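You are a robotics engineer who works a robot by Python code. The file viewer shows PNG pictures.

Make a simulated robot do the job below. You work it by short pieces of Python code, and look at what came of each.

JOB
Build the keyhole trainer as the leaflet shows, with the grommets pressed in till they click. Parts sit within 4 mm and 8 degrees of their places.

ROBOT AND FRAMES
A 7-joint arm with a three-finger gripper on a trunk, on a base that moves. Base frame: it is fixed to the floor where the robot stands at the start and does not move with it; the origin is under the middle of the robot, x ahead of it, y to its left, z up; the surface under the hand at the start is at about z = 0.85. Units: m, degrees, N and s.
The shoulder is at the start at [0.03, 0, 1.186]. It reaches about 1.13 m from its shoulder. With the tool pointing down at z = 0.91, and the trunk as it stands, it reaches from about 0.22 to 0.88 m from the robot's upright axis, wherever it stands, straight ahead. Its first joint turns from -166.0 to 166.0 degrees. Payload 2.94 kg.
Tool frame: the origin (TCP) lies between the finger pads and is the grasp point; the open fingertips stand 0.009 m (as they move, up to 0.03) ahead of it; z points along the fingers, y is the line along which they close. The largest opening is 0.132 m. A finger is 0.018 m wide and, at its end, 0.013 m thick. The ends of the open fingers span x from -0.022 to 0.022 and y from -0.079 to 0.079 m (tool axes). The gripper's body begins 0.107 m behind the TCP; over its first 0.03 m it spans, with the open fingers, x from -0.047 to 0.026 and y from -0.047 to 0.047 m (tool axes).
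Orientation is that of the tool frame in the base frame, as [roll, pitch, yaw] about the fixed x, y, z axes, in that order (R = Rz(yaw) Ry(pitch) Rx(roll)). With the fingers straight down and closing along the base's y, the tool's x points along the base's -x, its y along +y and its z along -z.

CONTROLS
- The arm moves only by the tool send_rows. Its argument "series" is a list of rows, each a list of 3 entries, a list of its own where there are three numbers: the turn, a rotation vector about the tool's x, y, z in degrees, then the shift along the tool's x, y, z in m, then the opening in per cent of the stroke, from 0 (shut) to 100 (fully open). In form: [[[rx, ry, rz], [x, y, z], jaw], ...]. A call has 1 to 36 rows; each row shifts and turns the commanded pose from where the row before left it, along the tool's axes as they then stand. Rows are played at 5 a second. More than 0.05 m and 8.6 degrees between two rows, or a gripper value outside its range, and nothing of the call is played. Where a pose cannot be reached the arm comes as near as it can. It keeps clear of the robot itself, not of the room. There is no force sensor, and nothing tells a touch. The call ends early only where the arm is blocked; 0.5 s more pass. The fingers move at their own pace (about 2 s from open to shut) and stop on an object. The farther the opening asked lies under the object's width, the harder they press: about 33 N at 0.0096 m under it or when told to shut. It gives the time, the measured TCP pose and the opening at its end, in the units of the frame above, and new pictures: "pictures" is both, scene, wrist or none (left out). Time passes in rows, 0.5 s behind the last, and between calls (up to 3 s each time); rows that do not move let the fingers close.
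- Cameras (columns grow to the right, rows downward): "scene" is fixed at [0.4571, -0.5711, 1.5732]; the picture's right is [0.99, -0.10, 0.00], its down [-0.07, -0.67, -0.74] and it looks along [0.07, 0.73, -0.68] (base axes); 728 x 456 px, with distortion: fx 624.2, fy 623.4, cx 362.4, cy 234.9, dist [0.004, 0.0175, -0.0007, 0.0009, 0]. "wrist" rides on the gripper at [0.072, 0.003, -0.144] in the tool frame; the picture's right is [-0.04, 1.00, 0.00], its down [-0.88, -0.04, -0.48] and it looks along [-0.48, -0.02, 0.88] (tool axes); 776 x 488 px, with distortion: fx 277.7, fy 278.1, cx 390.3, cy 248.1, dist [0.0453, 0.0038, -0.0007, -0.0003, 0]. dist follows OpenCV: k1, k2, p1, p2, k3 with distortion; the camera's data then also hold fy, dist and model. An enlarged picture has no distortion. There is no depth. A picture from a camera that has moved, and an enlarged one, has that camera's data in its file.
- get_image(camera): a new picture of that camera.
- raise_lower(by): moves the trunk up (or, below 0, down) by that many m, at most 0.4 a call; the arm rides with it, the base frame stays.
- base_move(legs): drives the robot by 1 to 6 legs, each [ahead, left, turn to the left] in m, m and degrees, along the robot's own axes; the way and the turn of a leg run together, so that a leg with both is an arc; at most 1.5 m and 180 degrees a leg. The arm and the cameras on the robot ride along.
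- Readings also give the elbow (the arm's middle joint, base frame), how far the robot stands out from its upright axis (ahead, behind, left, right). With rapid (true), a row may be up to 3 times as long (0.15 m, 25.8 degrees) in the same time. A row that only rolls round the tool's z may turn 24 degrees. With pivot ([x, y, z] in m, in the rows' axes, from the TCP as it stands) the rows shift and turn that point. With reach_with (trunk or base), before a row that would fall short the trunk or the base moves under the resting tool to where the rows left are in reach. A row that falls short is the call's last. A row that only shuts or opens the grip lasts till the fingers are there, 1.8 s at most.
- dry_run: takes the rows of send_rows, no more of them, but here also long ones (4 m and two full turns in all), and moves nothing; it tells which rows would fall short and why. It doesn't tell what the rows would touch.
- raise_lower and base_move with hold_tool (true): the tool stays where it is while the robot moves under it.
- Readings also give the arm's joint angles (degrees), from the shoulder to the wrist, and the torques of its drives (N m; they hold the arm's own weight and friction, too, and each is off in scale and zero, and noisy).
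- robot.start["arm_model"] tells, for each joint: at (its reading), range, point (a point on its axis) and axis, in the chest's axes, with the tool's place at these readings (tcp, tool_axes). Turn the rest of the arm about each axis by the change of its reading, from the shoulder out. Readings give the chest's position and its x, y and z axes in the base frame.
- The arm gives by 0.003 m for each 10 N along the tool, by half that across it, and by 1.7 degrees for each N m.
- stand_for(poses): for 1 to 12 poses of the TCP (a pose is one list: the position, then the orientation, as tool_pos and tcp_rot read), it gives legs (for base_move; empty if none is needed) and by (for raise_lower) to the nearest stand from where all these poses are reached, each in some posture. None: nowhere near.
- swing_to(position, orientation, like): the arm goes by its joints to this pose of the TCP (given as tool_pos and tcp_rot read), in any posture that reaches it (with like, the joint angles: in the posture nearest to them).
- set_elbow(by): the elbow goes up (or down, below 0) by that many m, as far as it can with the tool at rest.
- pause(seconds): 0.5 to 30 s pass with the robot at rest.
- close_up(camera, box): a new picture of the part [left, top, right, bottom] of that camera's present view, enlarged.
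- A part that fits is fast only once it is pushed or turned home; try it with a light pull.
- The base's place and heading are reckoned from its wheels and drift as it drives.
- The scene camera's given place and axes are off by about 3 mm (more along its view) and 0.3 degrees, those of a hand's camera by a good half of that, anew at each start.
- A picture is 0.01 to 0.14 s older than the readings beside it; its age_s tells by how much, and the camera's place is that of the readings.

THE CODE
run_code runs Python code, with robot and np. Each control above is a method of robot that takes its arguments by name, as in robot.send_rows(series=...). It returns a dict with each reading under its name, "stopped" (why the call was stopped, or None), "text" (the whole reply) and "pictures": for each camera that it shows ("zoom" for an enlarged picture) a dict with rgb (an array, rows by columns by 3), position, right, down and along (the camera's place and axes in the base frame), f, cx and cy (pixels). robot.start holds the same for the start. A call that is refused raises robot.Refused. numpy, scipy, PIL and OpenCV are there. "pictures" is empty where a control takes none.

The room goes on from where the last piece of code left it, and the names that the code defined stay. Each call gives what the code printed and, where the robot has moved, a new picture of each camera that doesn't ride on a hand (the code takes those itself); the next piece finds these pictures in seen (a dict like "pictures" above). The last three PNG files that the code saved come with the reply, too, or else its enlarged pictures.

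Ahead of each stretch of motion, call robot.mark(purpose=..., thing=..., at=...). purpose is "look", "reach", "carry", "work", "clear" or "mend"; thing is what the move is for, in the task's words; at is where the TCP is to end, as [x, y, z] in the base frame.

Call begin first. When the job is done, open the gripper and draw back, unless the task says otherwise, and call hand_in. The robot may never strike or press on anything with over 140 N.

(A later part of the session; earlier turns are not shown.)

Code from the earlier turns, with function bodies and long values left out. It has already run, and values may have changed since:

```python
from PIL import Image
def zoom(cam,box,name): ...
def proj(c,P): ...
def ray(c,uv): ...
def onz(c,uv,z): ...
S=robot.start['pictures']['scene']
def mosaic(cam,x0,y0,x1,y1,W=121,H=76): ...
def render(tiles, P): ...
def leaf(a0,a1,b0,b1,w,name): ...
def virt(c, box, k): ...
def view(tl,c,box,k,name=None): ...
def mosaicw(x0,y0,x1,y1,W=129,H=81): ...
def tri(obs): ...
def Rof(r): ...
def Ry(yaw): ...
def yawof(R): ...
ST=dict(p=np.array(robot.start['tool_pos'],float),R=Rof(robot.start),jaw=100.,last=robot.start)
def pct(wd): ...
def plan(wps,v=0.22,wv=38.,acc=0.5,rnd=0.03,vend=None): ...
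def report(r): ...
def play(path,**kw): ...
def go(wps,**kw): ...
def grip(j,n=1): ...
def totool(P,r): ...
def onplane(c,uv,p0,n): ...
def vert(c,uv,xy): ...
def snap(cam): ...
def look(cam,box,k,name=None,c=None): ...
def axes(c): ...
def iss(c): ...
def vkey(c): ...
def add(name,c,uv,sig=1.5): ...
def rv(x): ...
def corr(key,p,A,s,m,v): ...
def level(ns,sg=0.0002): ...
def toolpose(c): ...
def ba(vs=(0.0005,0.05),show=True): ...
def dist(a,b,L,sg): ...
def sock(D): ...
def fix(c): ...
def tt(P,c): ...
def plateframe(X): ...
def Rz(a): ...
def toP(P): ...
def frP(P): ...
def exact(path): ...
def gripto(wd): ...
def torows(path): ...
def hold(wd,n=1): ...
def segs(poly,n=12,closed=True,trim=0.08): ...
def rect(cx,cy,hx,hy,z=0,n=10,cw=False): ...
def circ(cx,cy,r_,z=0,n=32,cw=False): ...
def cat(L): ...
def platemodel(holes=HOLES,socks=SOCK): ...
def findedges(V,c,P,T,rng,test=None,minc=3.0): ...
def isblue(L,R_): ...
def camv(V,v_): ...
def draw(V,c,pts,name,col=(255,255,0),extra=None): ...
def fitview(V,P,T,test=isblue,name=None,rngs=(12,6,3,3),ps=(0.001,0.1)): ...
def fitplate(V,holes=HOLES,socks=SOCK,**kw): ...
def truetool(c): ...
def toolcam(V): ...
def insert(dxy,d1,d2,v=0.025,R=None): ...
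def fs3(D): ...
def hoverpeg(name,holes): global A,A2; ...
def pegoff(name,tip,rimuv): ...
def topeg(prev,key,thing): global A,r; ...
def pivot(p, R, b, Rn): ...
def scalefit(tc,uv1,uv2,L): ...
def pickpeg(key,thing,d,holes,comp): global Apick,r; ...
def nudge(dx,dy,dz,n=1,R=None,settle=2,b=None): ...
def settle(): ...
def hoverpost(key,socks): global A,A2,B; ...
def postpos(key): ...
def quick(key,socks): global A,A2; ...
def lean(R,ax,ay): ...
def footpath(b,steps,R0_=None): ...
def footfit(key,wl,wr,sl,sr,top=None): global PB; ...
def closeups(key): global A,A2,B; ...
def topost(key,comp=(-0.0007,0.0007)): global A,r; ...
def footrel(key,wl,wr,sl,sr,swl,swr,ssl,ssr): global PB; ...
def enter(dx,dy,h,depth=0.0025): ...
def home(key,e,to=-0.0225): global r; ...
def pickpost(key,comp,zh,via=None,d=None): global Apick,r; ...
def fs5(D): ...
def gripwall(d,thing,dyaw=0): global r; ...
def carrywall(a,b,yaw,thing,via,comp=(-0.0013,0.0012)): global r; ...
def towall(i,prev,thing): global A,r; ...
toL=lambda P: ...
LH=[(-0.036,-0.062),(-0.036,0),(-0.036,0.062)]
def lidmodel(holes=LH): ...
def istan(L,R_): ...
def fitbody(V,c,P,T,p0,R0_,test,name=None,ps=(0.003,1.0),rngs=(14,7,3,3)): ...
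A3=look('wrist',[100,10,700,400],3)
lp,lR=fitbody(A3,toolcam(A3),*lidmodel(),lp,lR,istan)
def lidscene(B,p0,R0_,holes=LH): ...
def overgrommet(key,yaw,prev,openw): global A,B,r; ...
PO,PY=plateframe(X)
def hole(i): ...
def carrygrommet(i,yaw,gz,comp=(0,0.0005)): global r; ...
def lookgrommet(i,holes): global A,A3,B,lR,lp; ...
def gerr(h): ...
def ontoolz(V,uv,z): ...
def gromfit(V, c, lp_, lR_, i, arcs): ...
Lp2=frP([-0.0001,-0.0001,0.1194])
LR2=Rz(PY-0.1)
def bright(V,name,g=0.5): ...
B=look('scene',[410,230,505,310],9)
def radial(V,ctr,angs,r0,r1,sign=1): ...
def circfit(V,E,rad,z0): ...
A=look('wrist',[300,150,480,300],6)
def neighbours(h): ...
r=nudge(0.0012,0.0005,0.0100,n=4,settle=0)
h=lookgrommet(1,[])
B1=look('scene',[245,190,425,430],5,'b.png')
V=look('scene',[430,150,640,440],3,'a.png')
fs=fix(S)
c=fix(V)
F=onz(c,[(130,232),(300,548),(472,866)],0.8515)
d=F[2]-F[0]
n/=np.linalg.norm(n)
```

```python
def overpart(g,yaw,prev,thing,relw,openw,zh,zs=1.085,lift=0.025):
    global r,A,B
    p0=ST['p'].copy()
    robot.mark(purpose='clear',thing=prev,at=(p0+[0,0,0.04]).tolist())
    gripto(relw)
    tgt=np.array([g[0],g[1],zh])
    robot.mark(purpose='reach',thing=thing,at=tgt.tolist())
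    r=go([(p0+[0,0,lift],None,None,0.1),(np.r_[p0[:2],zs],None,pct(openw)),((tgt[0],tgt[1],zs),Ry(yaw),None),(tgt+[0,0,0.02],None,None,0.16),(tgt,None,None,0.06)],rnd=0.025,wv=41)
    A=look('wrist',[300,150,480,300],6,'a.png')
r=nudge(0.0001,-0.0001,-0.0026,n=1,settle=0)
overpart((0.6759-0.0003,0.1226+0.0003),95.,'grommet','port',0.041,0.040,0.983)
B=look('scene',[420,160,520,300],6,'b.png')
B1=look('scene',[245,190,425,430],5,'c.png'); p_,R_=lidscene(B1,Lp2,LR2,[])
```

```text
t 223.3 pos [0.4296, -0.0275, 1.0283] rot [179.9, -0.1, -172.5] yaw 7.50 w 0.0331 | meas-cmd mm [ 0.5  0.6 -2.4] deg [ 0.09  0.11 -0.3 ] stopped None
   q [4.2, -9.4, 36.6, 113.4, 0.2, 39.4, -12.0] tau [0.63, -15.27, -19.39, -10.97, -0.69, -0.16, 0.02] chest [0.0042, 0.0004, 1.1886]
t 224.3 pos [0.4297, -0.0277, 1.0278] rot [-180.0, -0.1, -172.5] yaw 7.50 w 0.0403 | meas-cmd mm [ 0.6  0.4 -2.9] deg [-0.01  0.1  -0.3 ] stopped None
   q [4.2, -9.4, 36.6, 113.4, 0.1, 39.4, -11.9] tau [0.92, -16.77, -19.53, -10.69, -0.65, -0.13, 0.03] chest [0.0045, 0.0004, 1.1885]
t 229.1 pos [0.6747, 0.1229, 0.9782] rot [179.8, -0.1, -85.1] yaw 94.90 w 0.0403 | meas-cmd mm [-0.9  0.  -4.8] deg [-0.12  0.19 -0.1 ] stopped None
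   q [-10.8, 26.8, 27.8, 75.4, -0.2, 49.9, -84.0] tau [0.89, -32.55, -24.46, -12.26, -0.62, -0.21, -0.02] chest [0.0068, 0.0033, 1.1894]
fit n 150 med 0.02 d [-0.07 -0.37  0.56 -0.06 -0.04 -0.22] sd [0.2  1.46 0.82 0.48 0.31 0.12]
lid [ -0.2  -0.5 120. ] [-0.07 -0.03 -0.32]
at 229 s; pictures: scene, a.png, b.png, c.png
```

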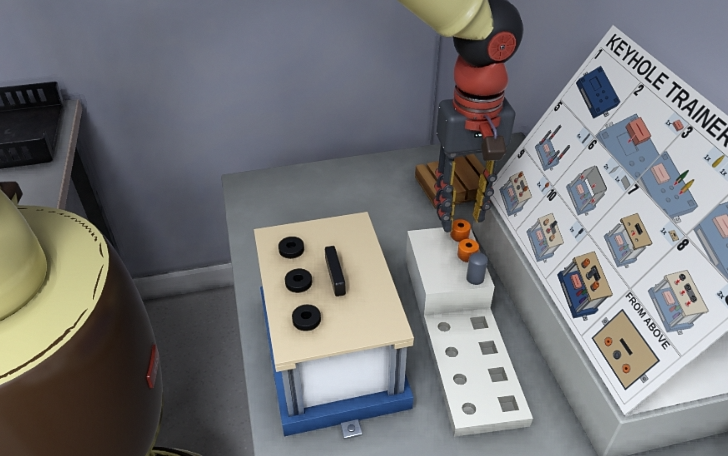

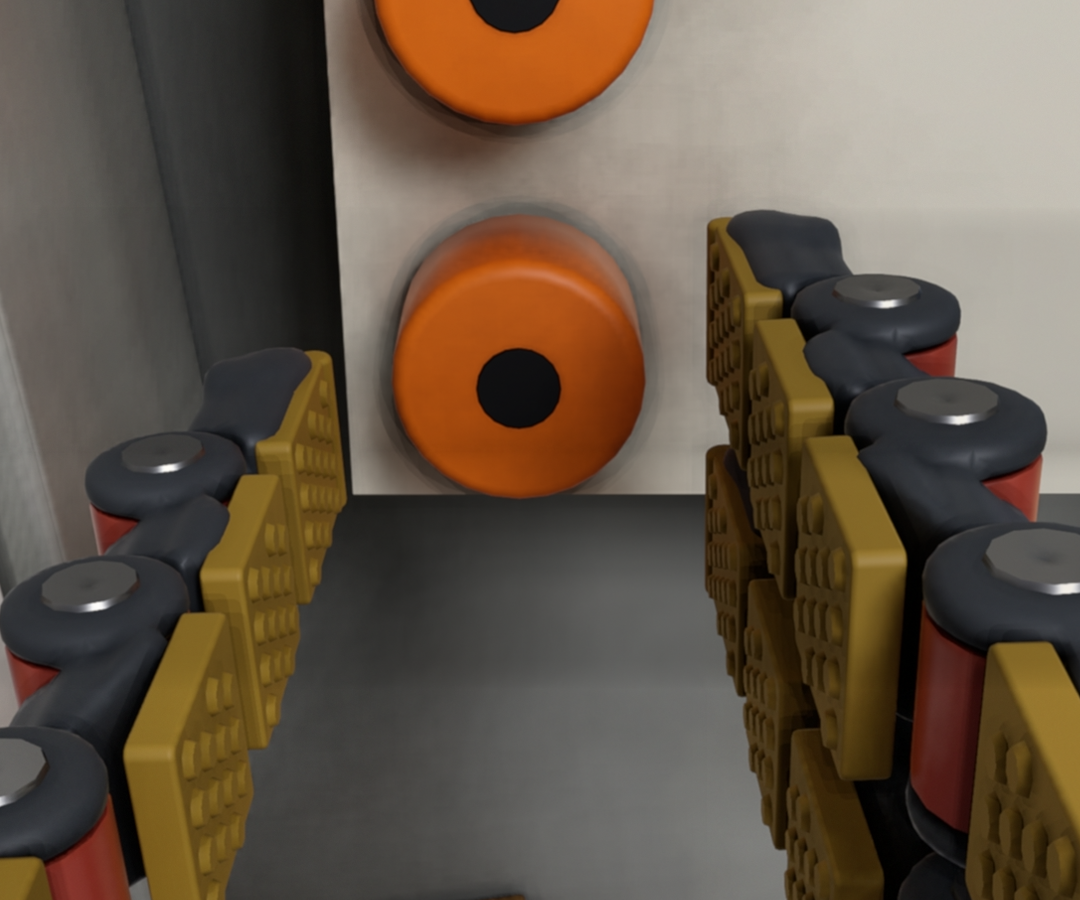

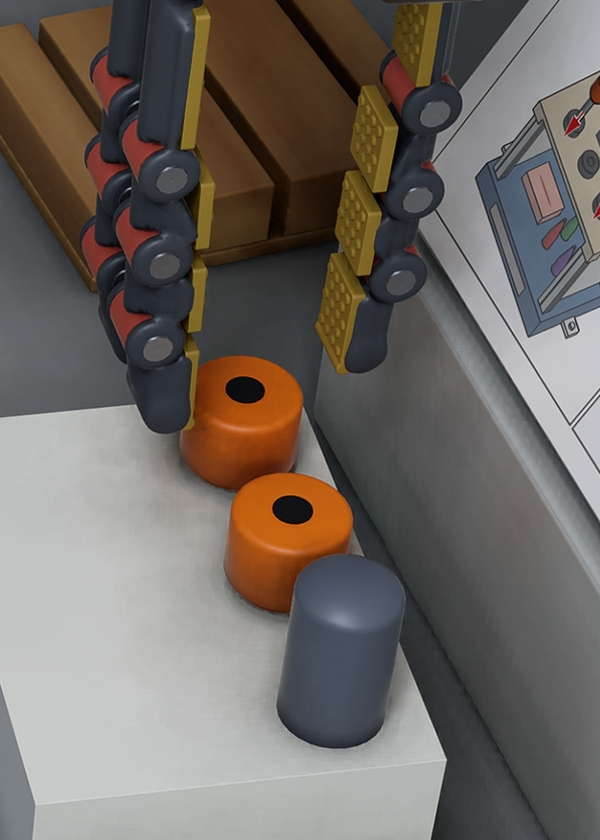

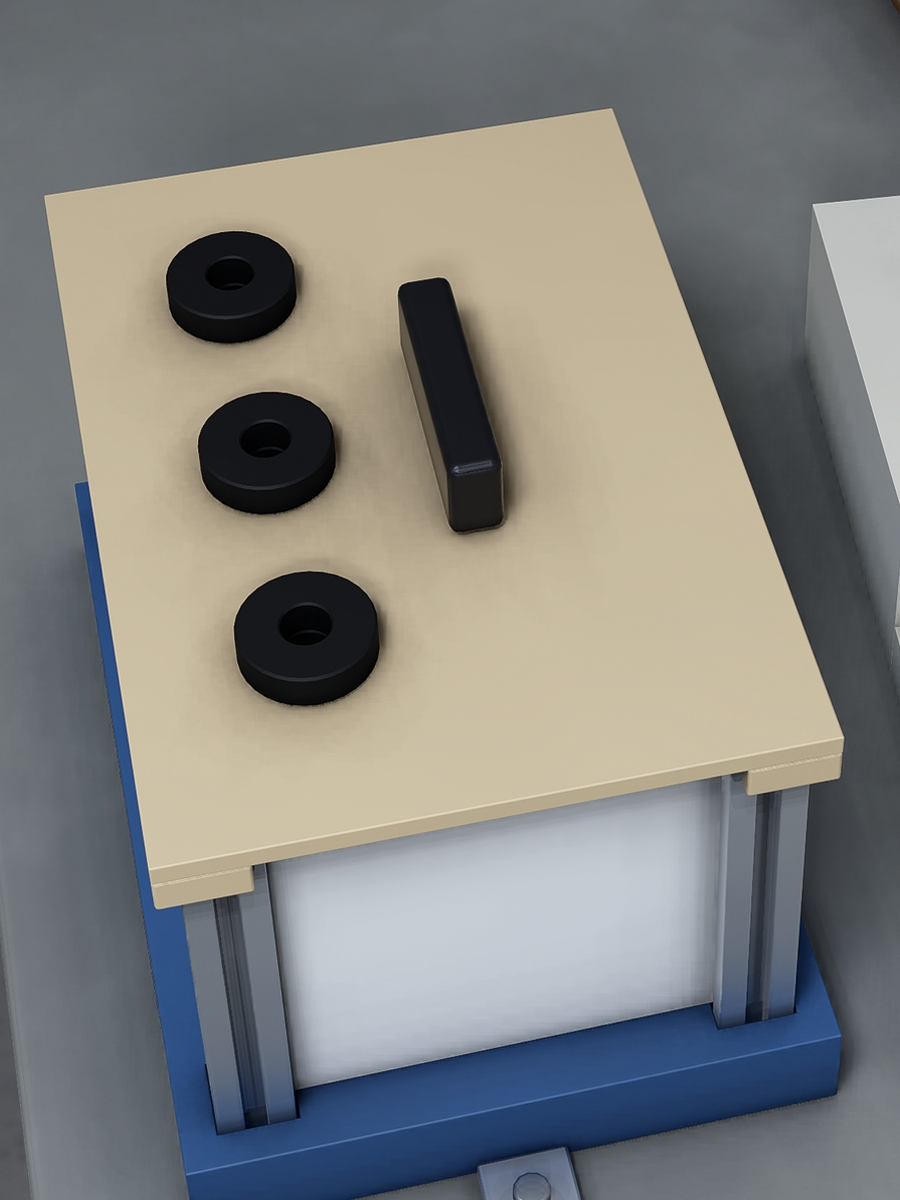

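```python
Lp2=frP([-0.0002,-0.0002,0.1194]); LR2=Rz(PY-0.25)
for i in range(3):
    uv=proj(fix(S),hole(i))[0]
    V=look('scene',[int(uv[0]-20),int(uv[1]-20),int(uv[0]+20),int(uv[1]+14)],12)
    print(i,gromfit(V,fix(V),p_,R_,i,[(0.0095,20,150),(0.0003,205,325)]))
E=radial(A,(518.5,388.5),np.arange(0,360,6),25,60); print(E.mean(0),circfit(A,E,0.005,0.039))
print(np.round(ontoolz(A,E.mean(0),0.039)*1000,2), np.linalg.norm(ontoolz(A,(394,382),0.042)-ontoolz(A,(645,378),0.042)))
print(tri([(fix(A),E.mean(0)),(fix(B),(245,390))]))
Image.fromarray(A['rgb'][150:550,330:730]).save('a.png')
```

```text
0 [(array([0.13, 9.63]), np.float64(0.04)), (array([0.27, 0.94]), np.float64(0.19))]
1 [(array([0.15, 9.67]), np.float64(0.04)), (array([0.17, 1.01]), np.float64(0.21))]
2 [(array([0.15, 9.69]), np.float64(0.05)), (array([0.38, 0.81]), np.float64(0.22))]
[518.3506 388.1769] (array([-0.52, -0.61, 39.71]), np.float64(0.03))
[-0.21 -0.56 39.  ] 0.029741340334456044
(array([0.6761, 0.1218, 0.9406]), [0.4, 0.4])
at 229 s; pictures: a.png
```

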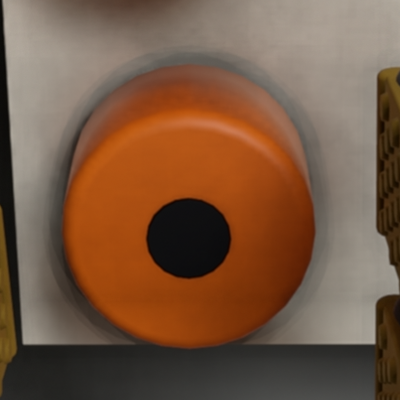

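```python
tgt=ST['p']+np.array([0.0001,0.0006,-0.0284])
robot.mark(purpose='reach',thing='port',at=tgt.tolist())
r=go([(tgt+[0,0,0.012],None,None,0.07),(tgt,None,None,0.04)],rnd=0.004)
A=look('wrist',[300,170,480,320],6,'a.png')
def dotfit(V,z0):
    c0=proj(toolcam(V),np.array([0,0,z0]))[0]
    g=V['rgb'].astype(float).max(2); m=(g<55); 
    from scipy.ndimage import label,center_of_mass
    lab,n=label(m); best=None
    for k in range(1,n+1):
        a=(lab==k).sum()
        if 3000<a<14000:
            cy,cx=center_of_mass(lab==k); d=np.hypot(cx-c0[0],cy-c0[1])
            if best is None or d<best[0]: best=(d,cx,cy)
    E=radial(V,best[1:],np.arange(0,360,6),30,65); x,s=circfit(V,E,0.005,z0); print('dot',E.mean(0).round(1),x,s); return x/1000,E.mean(0)
x,uv=dotfit(A,0.011)
if abs(x[0])<0.002 and abs(x[1])<0.002 and 0.008<x[2]<0.016:
    r=gripto(0.0235)
    A=look('wrist',[300,170,480,320],6,'a.png'); x,uv=dotfit(A,0.011)
B=look('scene',[420,180,520,300],6,'b.png')
```

```text
t 230.3 pos [0.6754, 0.1226, 0.9518] rot [179.8, -0.1, -85.1] yaw 94.90 w 0.0403 | meas-cmd mm [-0.3 -0.9 -2.8] deg [-0.12  0.19 -0.1 ] stopped None
   q [-10.8, 28.5, 28.9, 75.0, -0.2, 47.5, -84.0] tau [0.97, -32.69, -24.55, -11.4, -0.66, -0.22, 0.09] chest [0.0069, 0.0033, 1.1894]
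dot [515.2 366. ] [-0.12 -0.54 11.61] 0.04
t 231.2 pos [0.6753, 0.1226, 0.9519] rot [179.8, 0.2, -85.2] yaw 94.80 w 0.0294 | meas-cmd mm [-0.4 -0.9 -2.7] deg [ 0.18  0.22 -0.2 ] stopped None
   q [-10.6, 28.5, 28.9, 75.1, 0.4, 47.4, -84.5] tau [0.81, -32.75, -24.8, -12.23, -0.64, -0.15, -0.1] chest [0.0068, 0.0033, 1.1894]
dot [523.  364.7] [-0.11  0.24 11.84] 0.04
at 231 s; pictures: scene, a.png, b.png
```

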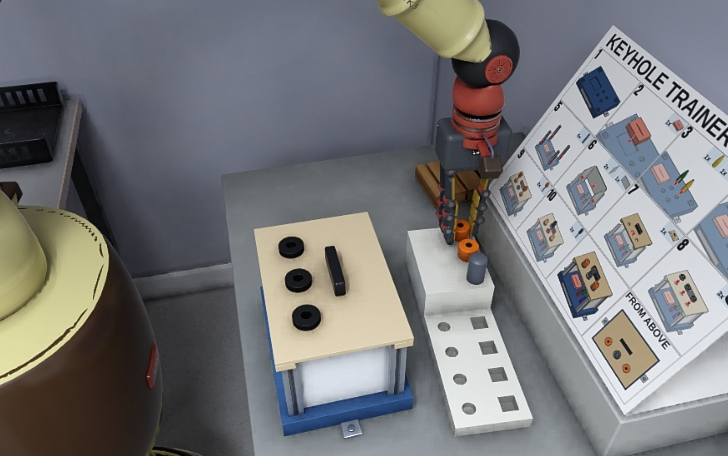

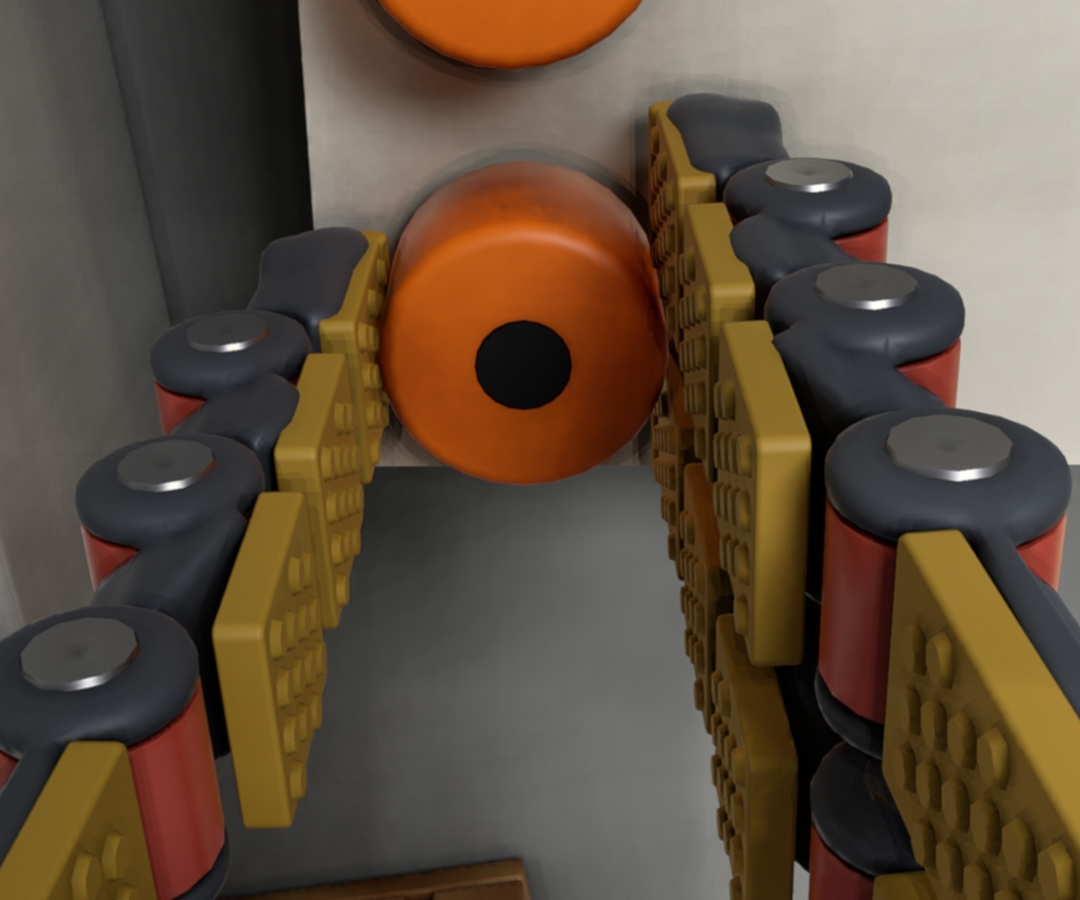

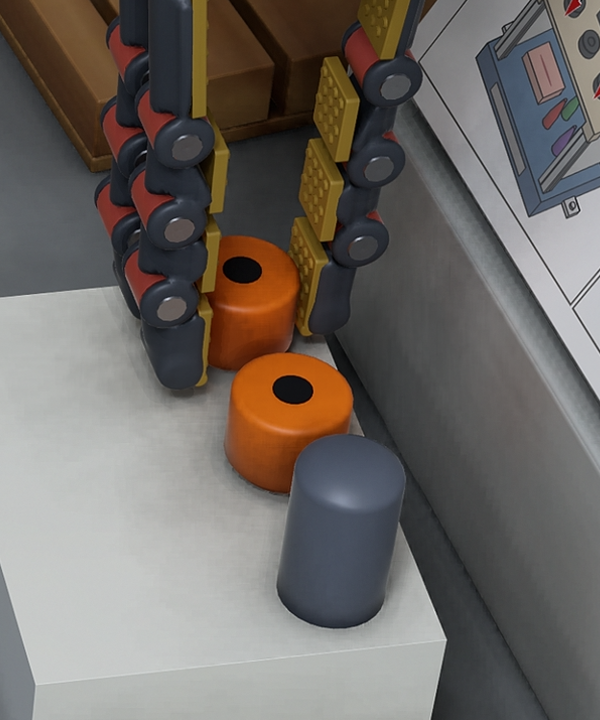

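```python
PT=x.copy()
def carrystem(i,yaw,zend,comp=(0.0004,0.0),ztr=1.135,pull=0.06,thing='port'):
    global r
    p0=ST['p'].copy(); h=hole(i); tgt=np.array([h[0]+comp[0],h[1]+comp[1],zend])
    robot.mark(purpose='carry',thing=thing,at=tgt.tolist())
    r=go([(p0+[0,0,pull],None,None,0.08),(np.r_[p0[:2],ztr],None,None),((tgt[0],tgt[1],ztr),Ry(yaw),None),(tgt,None,None,0.05)],rnd=0.025)
carrystem(2,97.8,1.116)
A=look('wrist',[310,150,470,290],6,'a.png')
uv=proj(fix(S),hole(2))[0]
B=look('scene',[int(uv[0]-40),int(uv[1]-100),int(uv[0]+35),int(uv[1]+15)],8,'b.png')
```

```text
t 235.8 pos [0.4232, 0.0325, 1.112] rot [179.7, 0.0, -82.6] yaw 97.40 w 0.0294 | meas-cmd mm [ 1.8 -0.3 -4. ] deg [-0.04  0.3  -0.4 ] stopped None
   q [-4.7, -14.9, 31.0, 112.9, 0.0, 51.1, -92.7] tau [0.41, -14.04, -19.44, -12.74, -0.7, -0.22, 0.02] chest [0.0029, -0.0004, 1.1892]
at 236 s; pictures: scene, a.png, b.png
```

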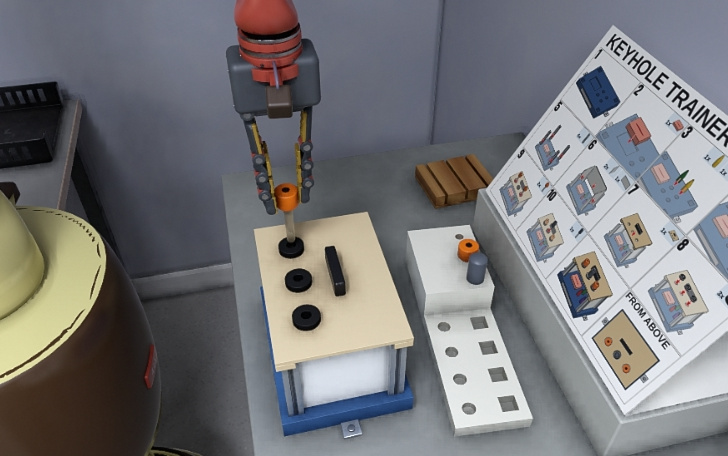

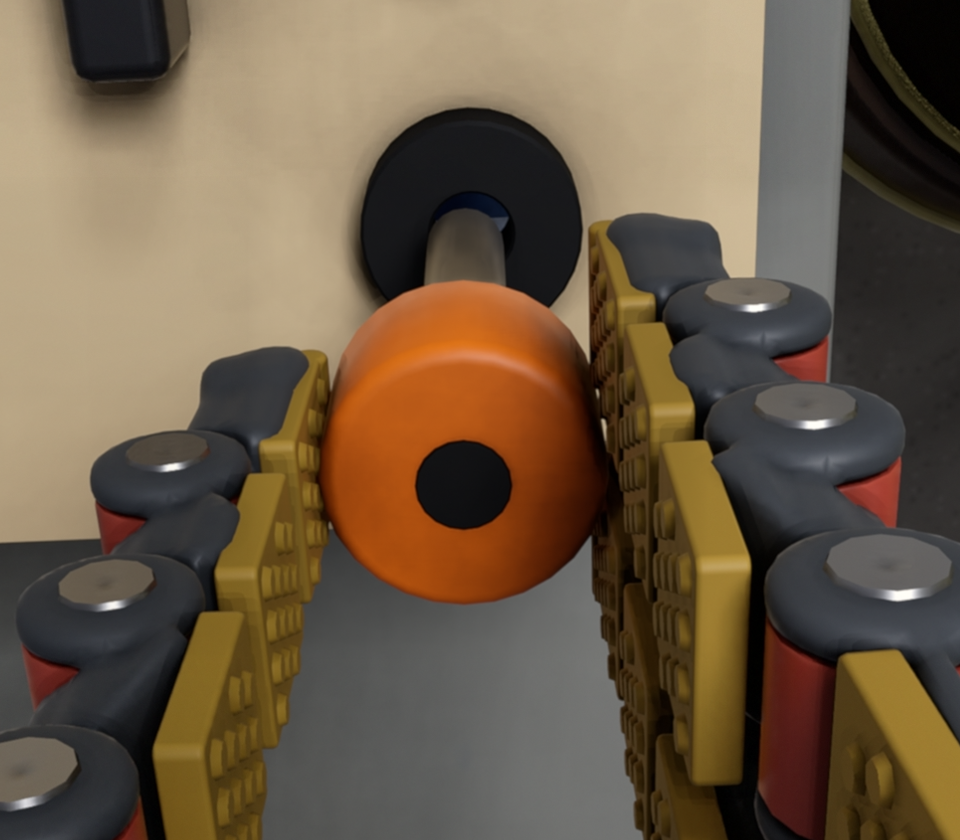

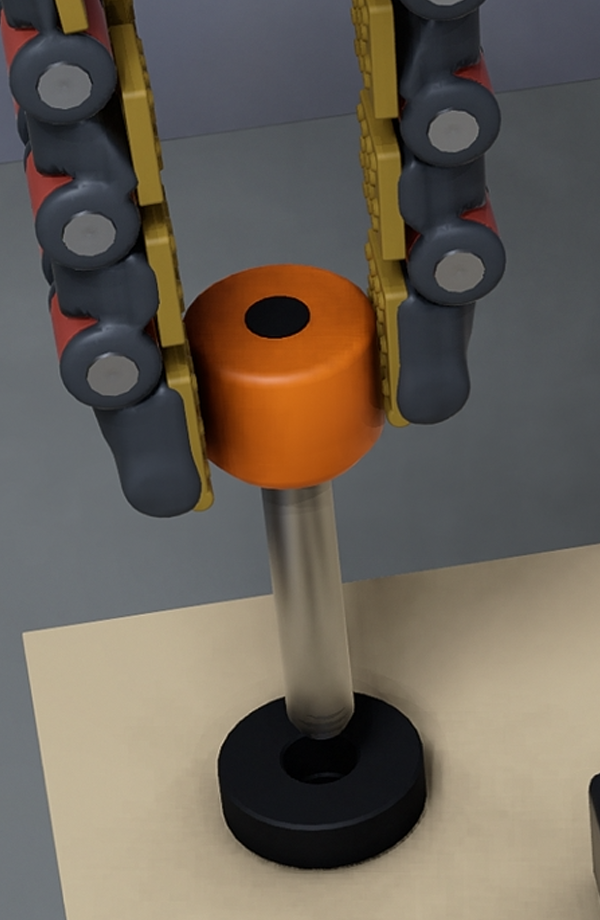

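```python
def lookstem(i,holes=[]):
    global A,B,A3,lp,lR
    A3=look('wrist',[100,10,700,400],3); pt,Rt=toolpose(A3)
    lp,lR=fitbody(A3,toolcam(A3),*lidmodel(holes),Rt.T@(Lp2-pt),Rt.T@LR2,istan,ps=(0.003,0.3))
    A=look('wrist',[363,162,413,212],16)
    uv=proj(fix(S),hole(i)+[0,0,0.01])[0]
    B=look('scene',[int(uv[0]-20),int(uv[1]-25),int(uv[0]+20),int(uv[1]+15)],20)
    Image.fromarray((255*(np.hstack([A['rgb'],B['rgb']])/255.)**0.6).astype(np.uint8)).save('a.png')
    h=lp+lR@np.array([*LH[i],0.0102]); print('bore mouth in tool',np.round(h*1000,2),'lid normal',np.degrees(lR[:2,2]).round(2)); return h
h=lookstem(2)
print(proj(toolcam(A),h), proj(fix(B),hole(2)+[0,0,0.0102]))
```

```text
fit n 92 med 0.12 d [ 0.25  0.17 -0.57 -0.01  0.16  0.11] sd [0.22 0.11 0.23 0.29 0.14 0.06]
bore mouth in tool [ -0.84   0.55 104.39] lid normal [-0.1   0.35]
[[408.7318 425.9466]] [[416.2009 515.4852]]
at 236 s; pictures: a.png
```

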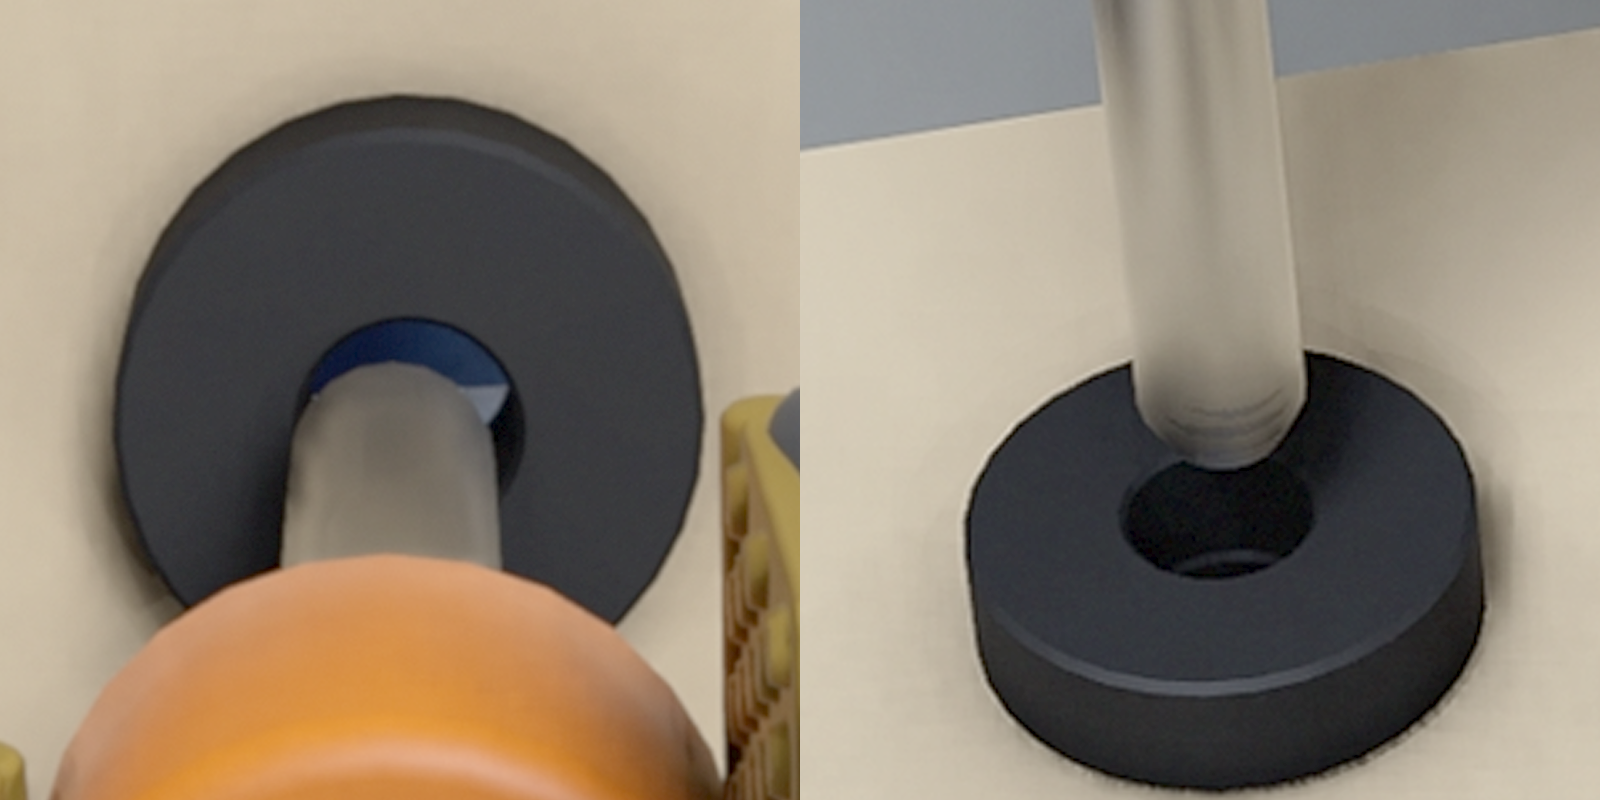

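```python
def scene_in_tool(V):
    c=fix(V); M=lR@LR2.T; d=dict(c); d.update(position=lp+M@(c['position']-Lp2),right=M@c['right'],down=M@c['down'],along=M@c['along']); return d
def stemerr(h,uw,us,top):
    P,res=tri([(toolcam(A),uw),(scene_in_tool(B),us)]); print('shoulder in tool',np.round(P*1000,2),res,'axis tilt deg',np.degrees((P-top)[:2]/(P-top)[2]).round(2))
    up=lR[:,2]; ht=(P-h)@up; e=Rz(PY).T@ST['R']@(h-(P-up*ht)); print('to go (plate)',np.round(e[:2]*1000,2),'shoulder height',round(ht*1000,2)); return P,e,ht
SH,e,ht=stemerr(h,(392,461),(422,401),PT)
tc=toolcam(A); print('stem dia',np.linalg.norm(onz(tc,(290,461),SH[2])-onz(tc,(494,461),SH[2])),'bore',np.linalg.norm(onz(tc,(294,430),h[2])-onz(tc,(524,424),h[2])))
print('bore centre',onz(tc,(409,427),h[2])*1000)
```

```text
shoulder in tool [ 0.62 -0.36 92.95] [0.1, 0.1] axis tilt deg [ 0.51 -0.42]
to go (plate) [-0.98  1.48] shoulder height 11.43
stem dia 0.0110972328434144 bore 0.013074401546052973
bore centre [[ -0.9063   0.5645 104.392 ]]
at 236 s; pictures: none, as the robot has not moved
```

```python
def stemgo(h):
    up=lR[:,2]; ht=(SH-h)@up; e=Rz(PY).T@ST['R']@(h-(SH-up*ht)); print('to go (plate)',np.round(e[:2]*1000,2),'shoulder height',round(ht*1000,2)); return e,ht
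r=nudge(-0.001,0.001,-0.0072,n=2,settle=0)
h=lookstem(2); e,ht=stemgo(h)
```

```text
t 236.8 pos [0.4206, 0.0335, 1.1059] rot [179.8, 0.0, -82.6] yaw 97.40 w 0.0294 | meas-cmd mm [ 0.3 -0.2 -2.9] deg [-0.03  0.2  -0.4 ] stopped None
   q [-4.8, -14.9, 31.5, 113.4, 0.0, 50.2, -92.6] tau [1.19, -13.38, -18.97, -12.89, -0.7, 0.0, 0.03] chest [0.0029, -0.0004, 1.1892]
fit n 91 med 0.09 d [-0.88  0.01 -0.02 -0.01  0.11  0.08] sd [0.22 0.11 0.24 0.29 0.14 0.06]
bore mouth in tool [-0.1  -0.92 98.38] lid normal [-0.13  0.3 ]
to go (plate) [0.53 0.73] shoulder height 5.43
at 237 s; pictures: scene, a.png
```

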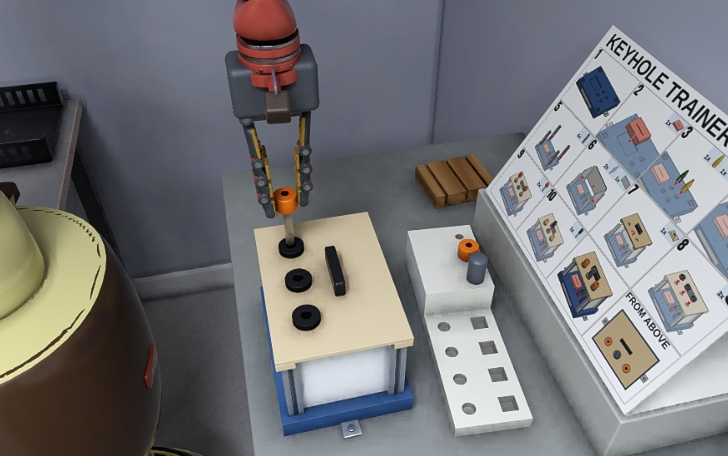

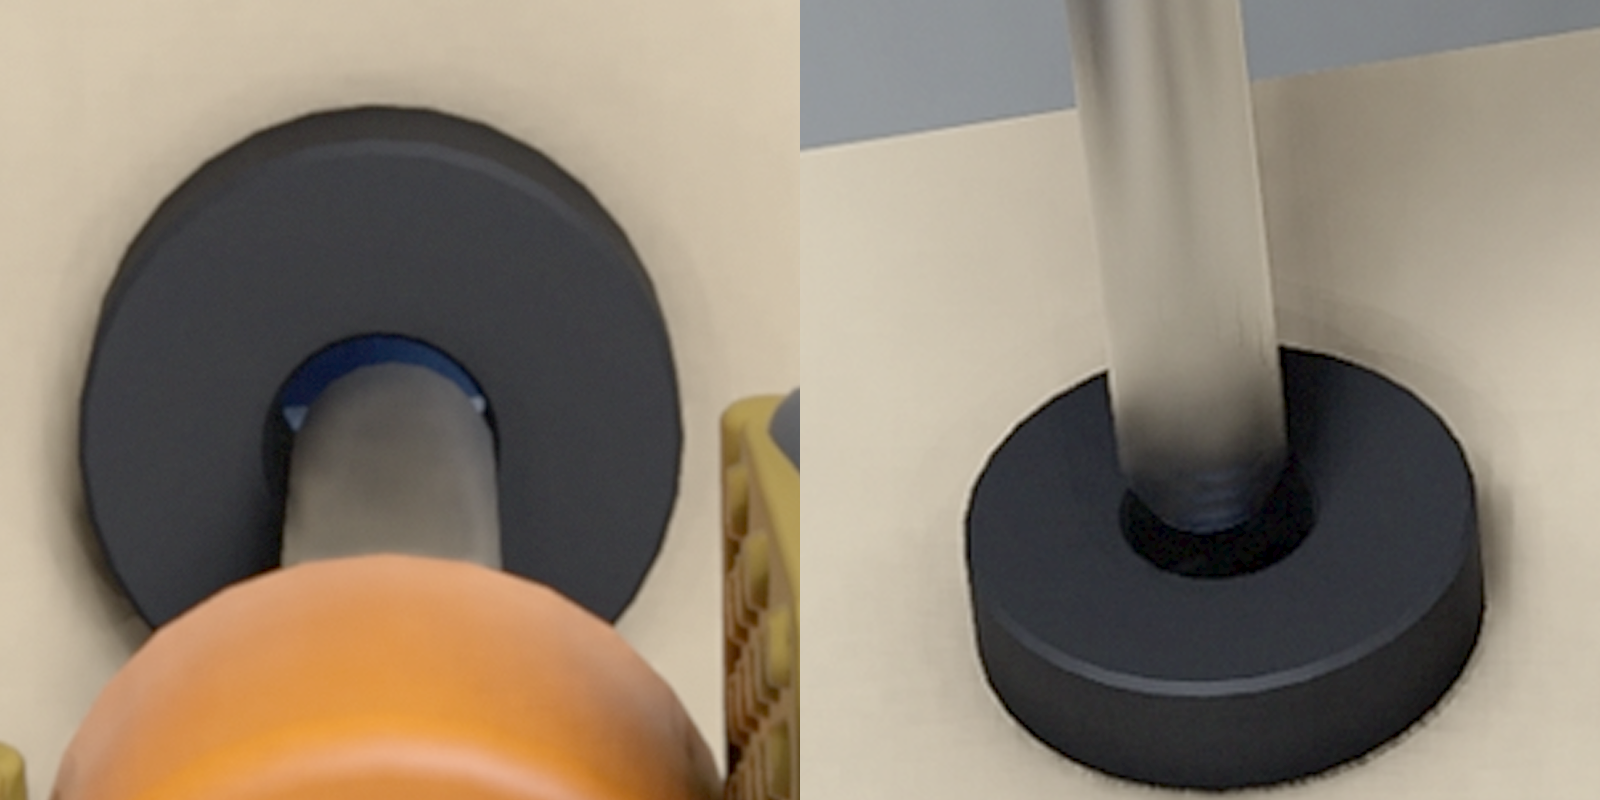

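```python
p=ST['p']+Rz(PY)@np.array([0.0003,0.0007,0])
r=play([(p-[0,0,d],ST['R'],ST['jaw']) for d in (0.0012,0.004,0.0075,0.011)])
h=lookstem(2); e,ht=stemgo(h)
```

```text
t 237.9 pos [0.42, 0.0345, 1.0961] rot [179.8, 0.1, -82.7] yaw 97.30 w 0.0294 | meas-cmd mm [-0.5  0.1 -1.7] deg [ 0.07  0.21 -0.5 ] stopped None
   q [-4.9, -14.6, 32.2, 113.7, 0.0, 48.6, -92.5] tau [0.26, -13.94, -18.77, -11.75, -0.75, 0.03, 0.11] chest [0.0031, -0.0004, 1.1892]
fit n 89 med 0.11 d [0.17 0.1  0.31 0.02 0.18 0.06] sd [0.21 0.09 0.21 0.24 0.13 0.06]
bore mouth in tool [ 0.89 -0.82 87.98] lid normal [-0.09  0.21]
to go (plate) [ 0.48 -0.28] shoulder height -4.97
at 238 s; pictures: scene, a.png
```

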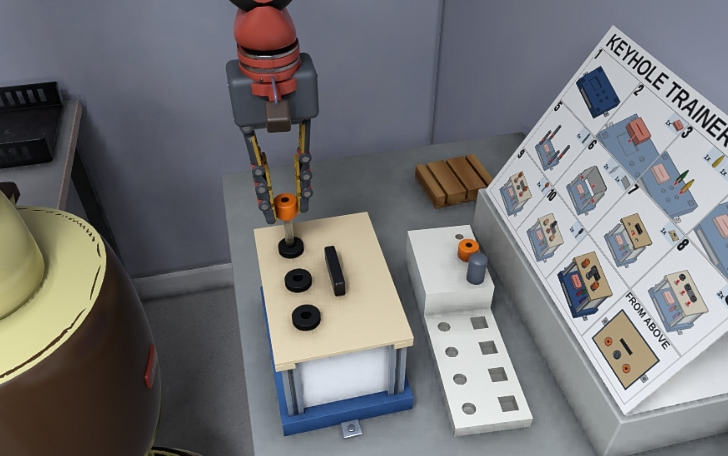

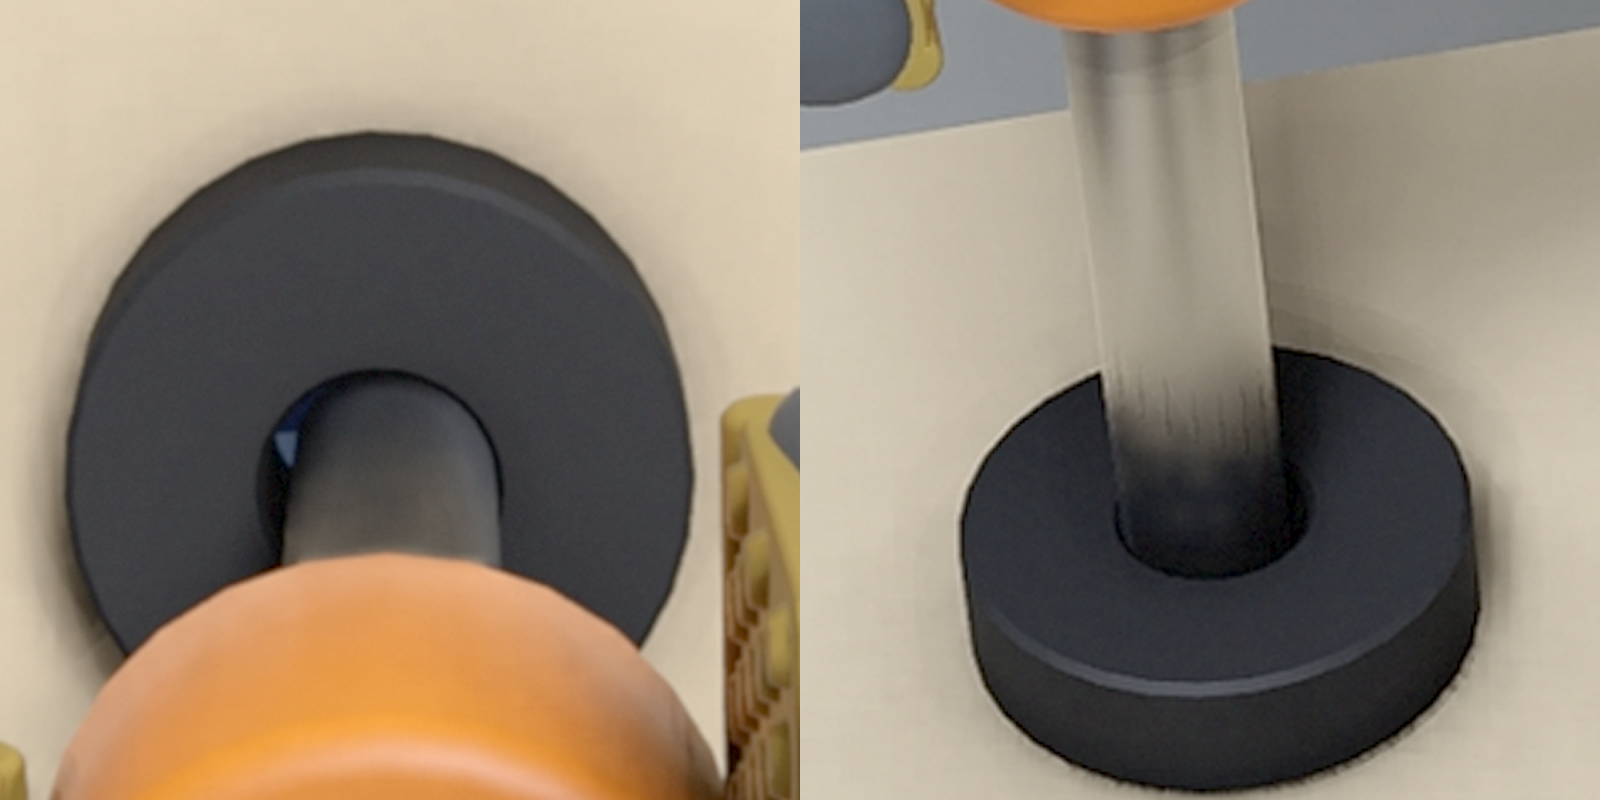

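```python
p0=ST['p'].copy(); d=Rz(PY)@np.array([0.0007,-0.0002,0]); d2=Rz(PY)@np.array([0.0010,-0.0005,0])
r=go([(p0+d-[0,0,0.010],None,None,0.03),(p0+d2-[0,0,0.040],None,None,0.05),(p0+d2-[0,0,0.0505],None,None,0.03)],rnd=0.003)
A3=look('wrist',[100,10,700,400],3); pt,Rt=toolpose(A3)
lp,lR=fitbody(A3,toolcam(A3),*lidmodel([]),Rt.T@(Lp2-pt),Rt.T@LR2,istan,ps=(0.003,0.3))
h=lp+lR@np.array([*LH[2],0.0102]); print('mouth in tool',np.round(h*1000,2))
A=look('wrist',[300,170,480,320],6,'a.png'); x,uv=dotfit(A,0.011)
uv=proj(fix(S),hole(2)+[0,0,0.01])[0]
B=look('scene',[int(uv[0]-30),int(uv[1]-35),int(uv[0]+30),int(uv[1]+20)],14); bright(B,'b.png',0.7)
```

```text
t 239.6 pos [0.4194, 0.0341, 1.0443] rot [179.7, 0.1, -82.7] yaw 97.30 w 0.0294 | meas-cmd mm [-2.1  0.  -3. ] deg [ 0.06  0.31 -0.5 ] stopped None
   q [-4.9, -11.9, 36.0, 114.4, 0.0, 41.5, -92.6] tau [0.29, -16.16, -19.05, -10.77, -0.78, -0.09, 0.02] chest [0.004, 0.0008, 1.1885]
fit n 94 med 0.09 d [-1.34  1.49 -0.66  0.06  0.01 -0.09] sd [0.2  0.08 0.14 0.15 0.11 0.06]
mouth in tool [ 0.51 -0.59 37.02]
dot [523.2 364.5] [-0.14  0.27 11.93] 0.04
at 240 s; pictures: scene, a.png, b.png
```

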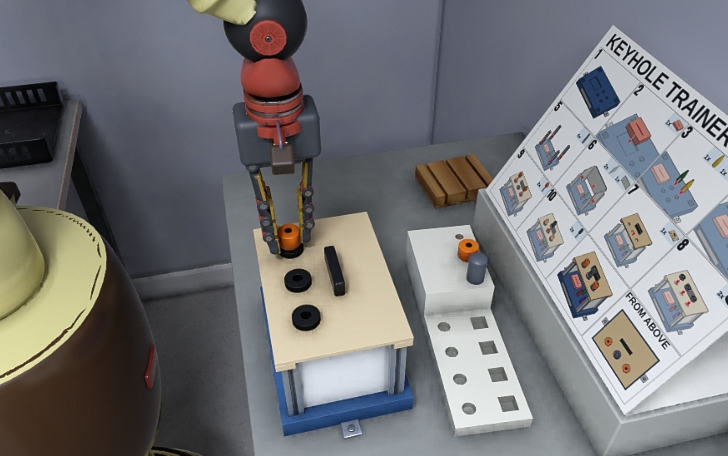

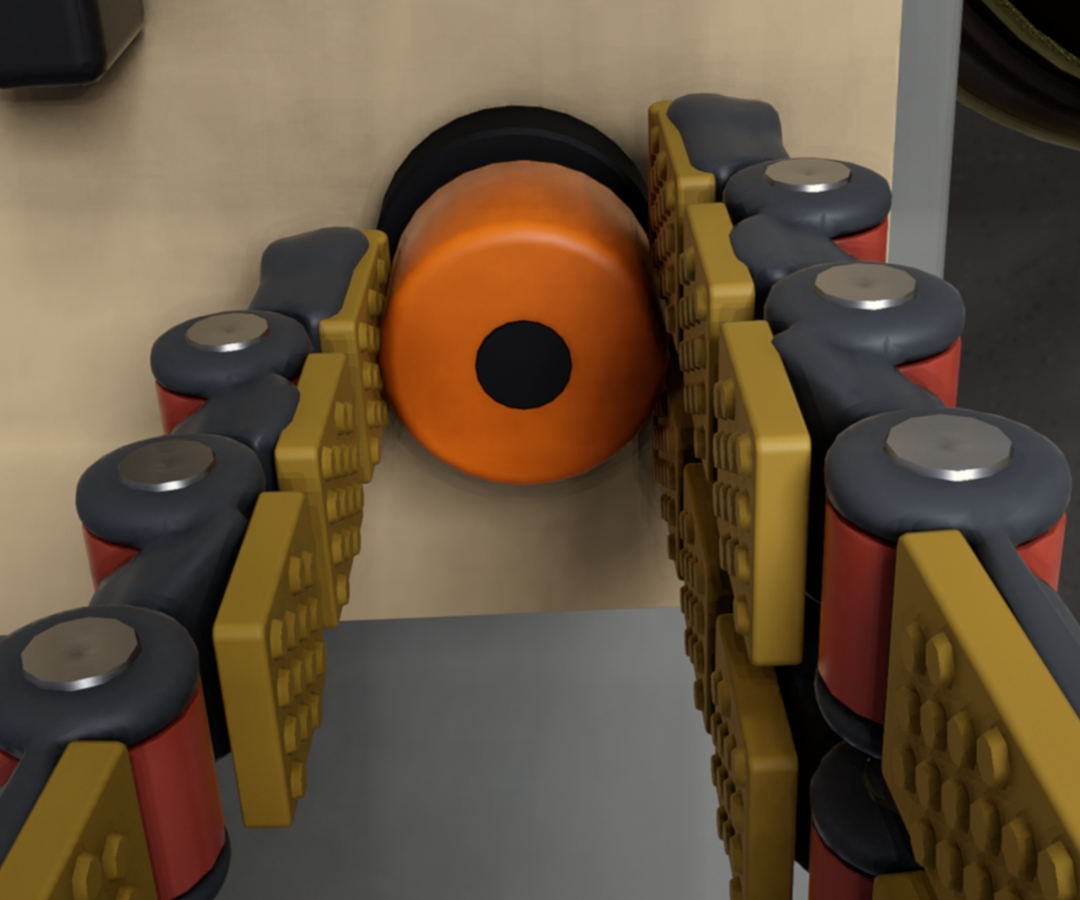

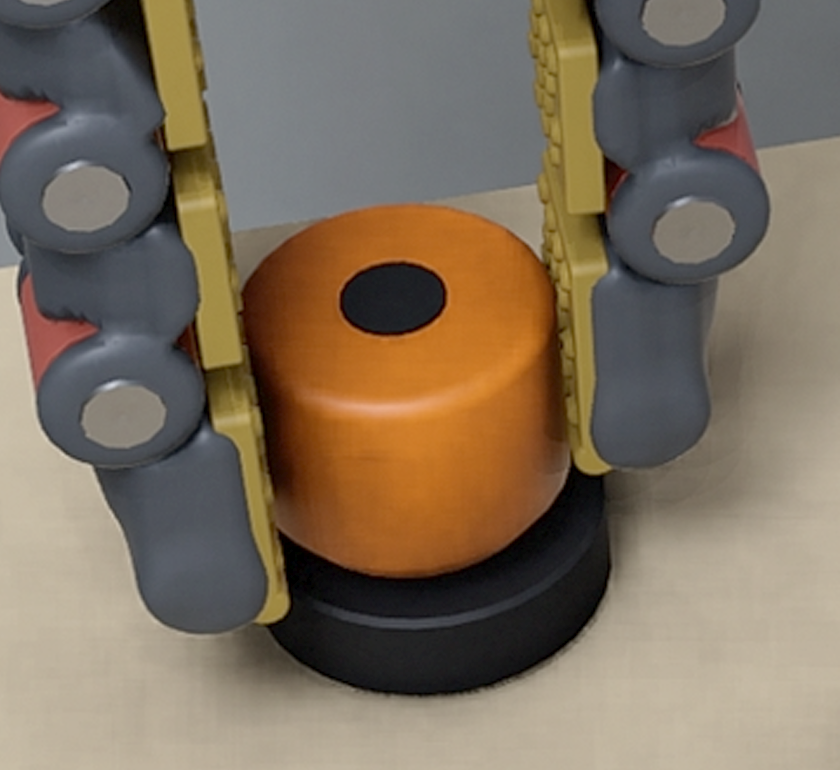

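```python
r=nudge(0.0005,-0.0003,-0.003,n=2,settle=0)
A3=look('wrist',[100,10,700,400],3); pt,Rt=toolpose(A3)
lp,lR=fitbody(A3,toolcam(A3),*lidmodel([]),Rt.T@(Lp2-pt),Rt.T@LR2,istan,ps=(0.003,0.3))
h=lp+lR@np.array([*LH[2],0.0102]); print('mouth in tool',np.round(h*1000,2))
A=look('wrist',[300,170,480,320],6); x,uv=dotfit(A,0.011)
uv=proj(fix(S),hole(2)+[0,0,0.01])[0]
B=look('scene',[int(uv[0]-30),int(uv[1]-35),int(uv[0]+30),int(uv[1]+20)],14); bright(B,'b.png',0.7)
B1=look('scene',[245,190,425,430],5); p_,R_=lidscene(B1,Lp2,LR2,[])
```

```text
t 240.5 pos [0.4205, 0.0334, 1.0425] rot [179.8, 0.1, -82.2] yaw 97.80 w 0.0294 | meas-cmd mm [-1.6 -0.4 -1.8] deg [0.07 0.21 0.  ] stopped None
   q [-4.7, -11.5, 36.1, 114.2, 0.2, 41.3, -93.2] tau [0.94, -13.71, -17.9, -10.28, -0.64, -0.18, 0.04] chest [0.0023, 0.002, 1.19]
fit n 96 med 0.09 d [-0.37 -0.01  0.44  0.06  0.13 -0.12] sd [0.19 0.08 0.13 0.15 0.11 0.06]
mouth in tool [ 0.01 -0.16 35.53]
dot [523.3 364.3] [-0.06  0.28 11.81] 0.04
fit n 131 med 0.02 d [-0.06 -0.51  0.6  -0.05 -0.06  0.01] sd [0.2  1.46 0.88 0.48 0.4  0.12]
lid [ -0.3  -0.7 120. ] [-0.06 -0.05 -0.24]
at 240 s; pictures: scene, b.png
```

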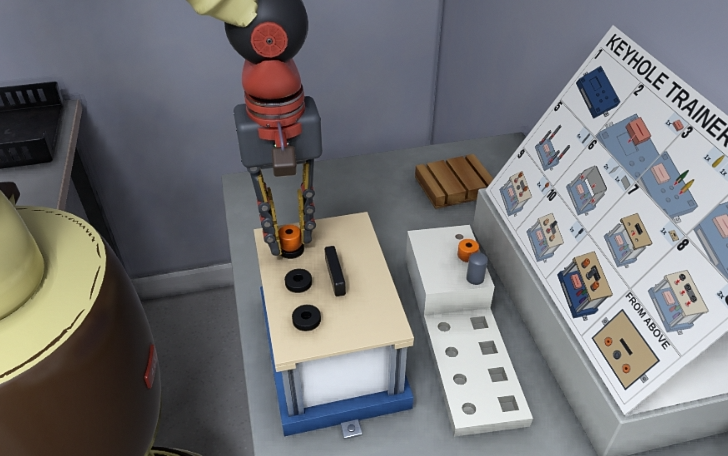

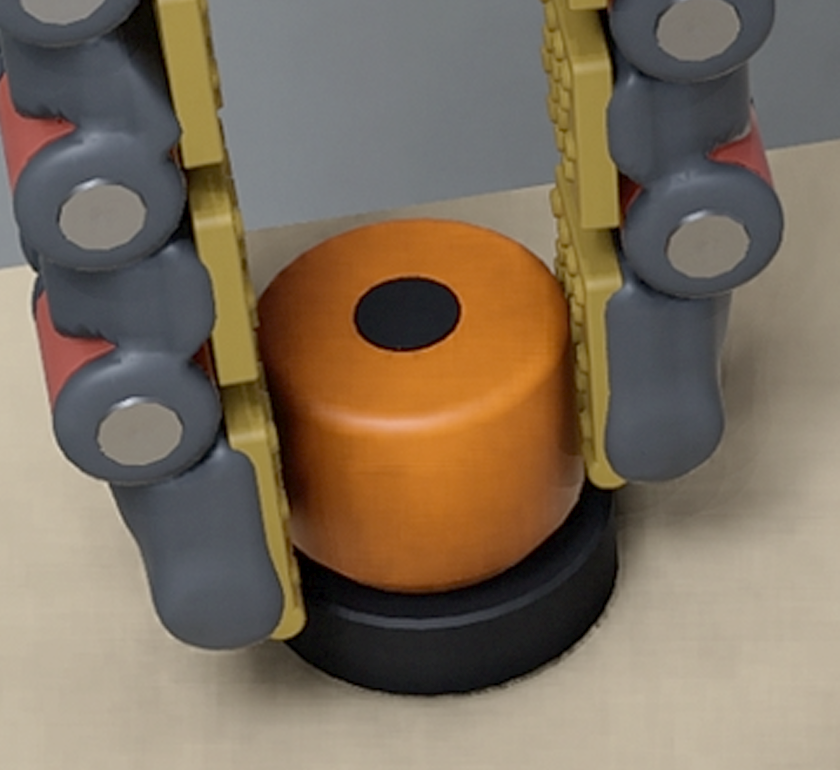

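```python
overpart((0.6779-0.0001,0.0775+0.0002),95.,'port','port',0.040,0.040,0.983,zs=1.10)
x,uv=dotfit(A,0.039)
B=look('scene',[420,180,520,300],6,'b.png')
```

```text
t 241.2 pos [0.4202, 0.0331, 1.0402] rot [179.7, 0.0, -82.2] yaw 97.80 w 0.04 | meas-cmd mm [-1.9 -0.7 -4.1] deg [-0.04  0.3   0.  ] stopped None
   q [-4.7, -11.5, 36.2, 114.2, 0.1, 41.2, -93.2] tau [0.32, -15.28, -19.11, -11.07, -0.87, 0.01, -0.03] chest [0.0028, 0.002, 1.1899]
t 244.4 pos [0.6765, 0.0774, 0.9781] rot [180.0, 0.2, -85.1] yaw 94.90 w 0.0406 | meas-cmd mm [-1.3 -0.3 -4.9] deg [ 0.2   0.02 -0.1 ] stopped None
   q [-6.6, 25.8, 28.5, 76.0, 0.3, 49.5, -88.5] tau [1.03, -31.92, -25.19, -12.22, -0.65, -0.23, -0.02] chest [0.0065, 0.0015, 1.1893]
dot [515.7 392.3] [-1.31 -0.95 40.36] 0.03
at 244 s; pictures: scene, a.png, b.png
```

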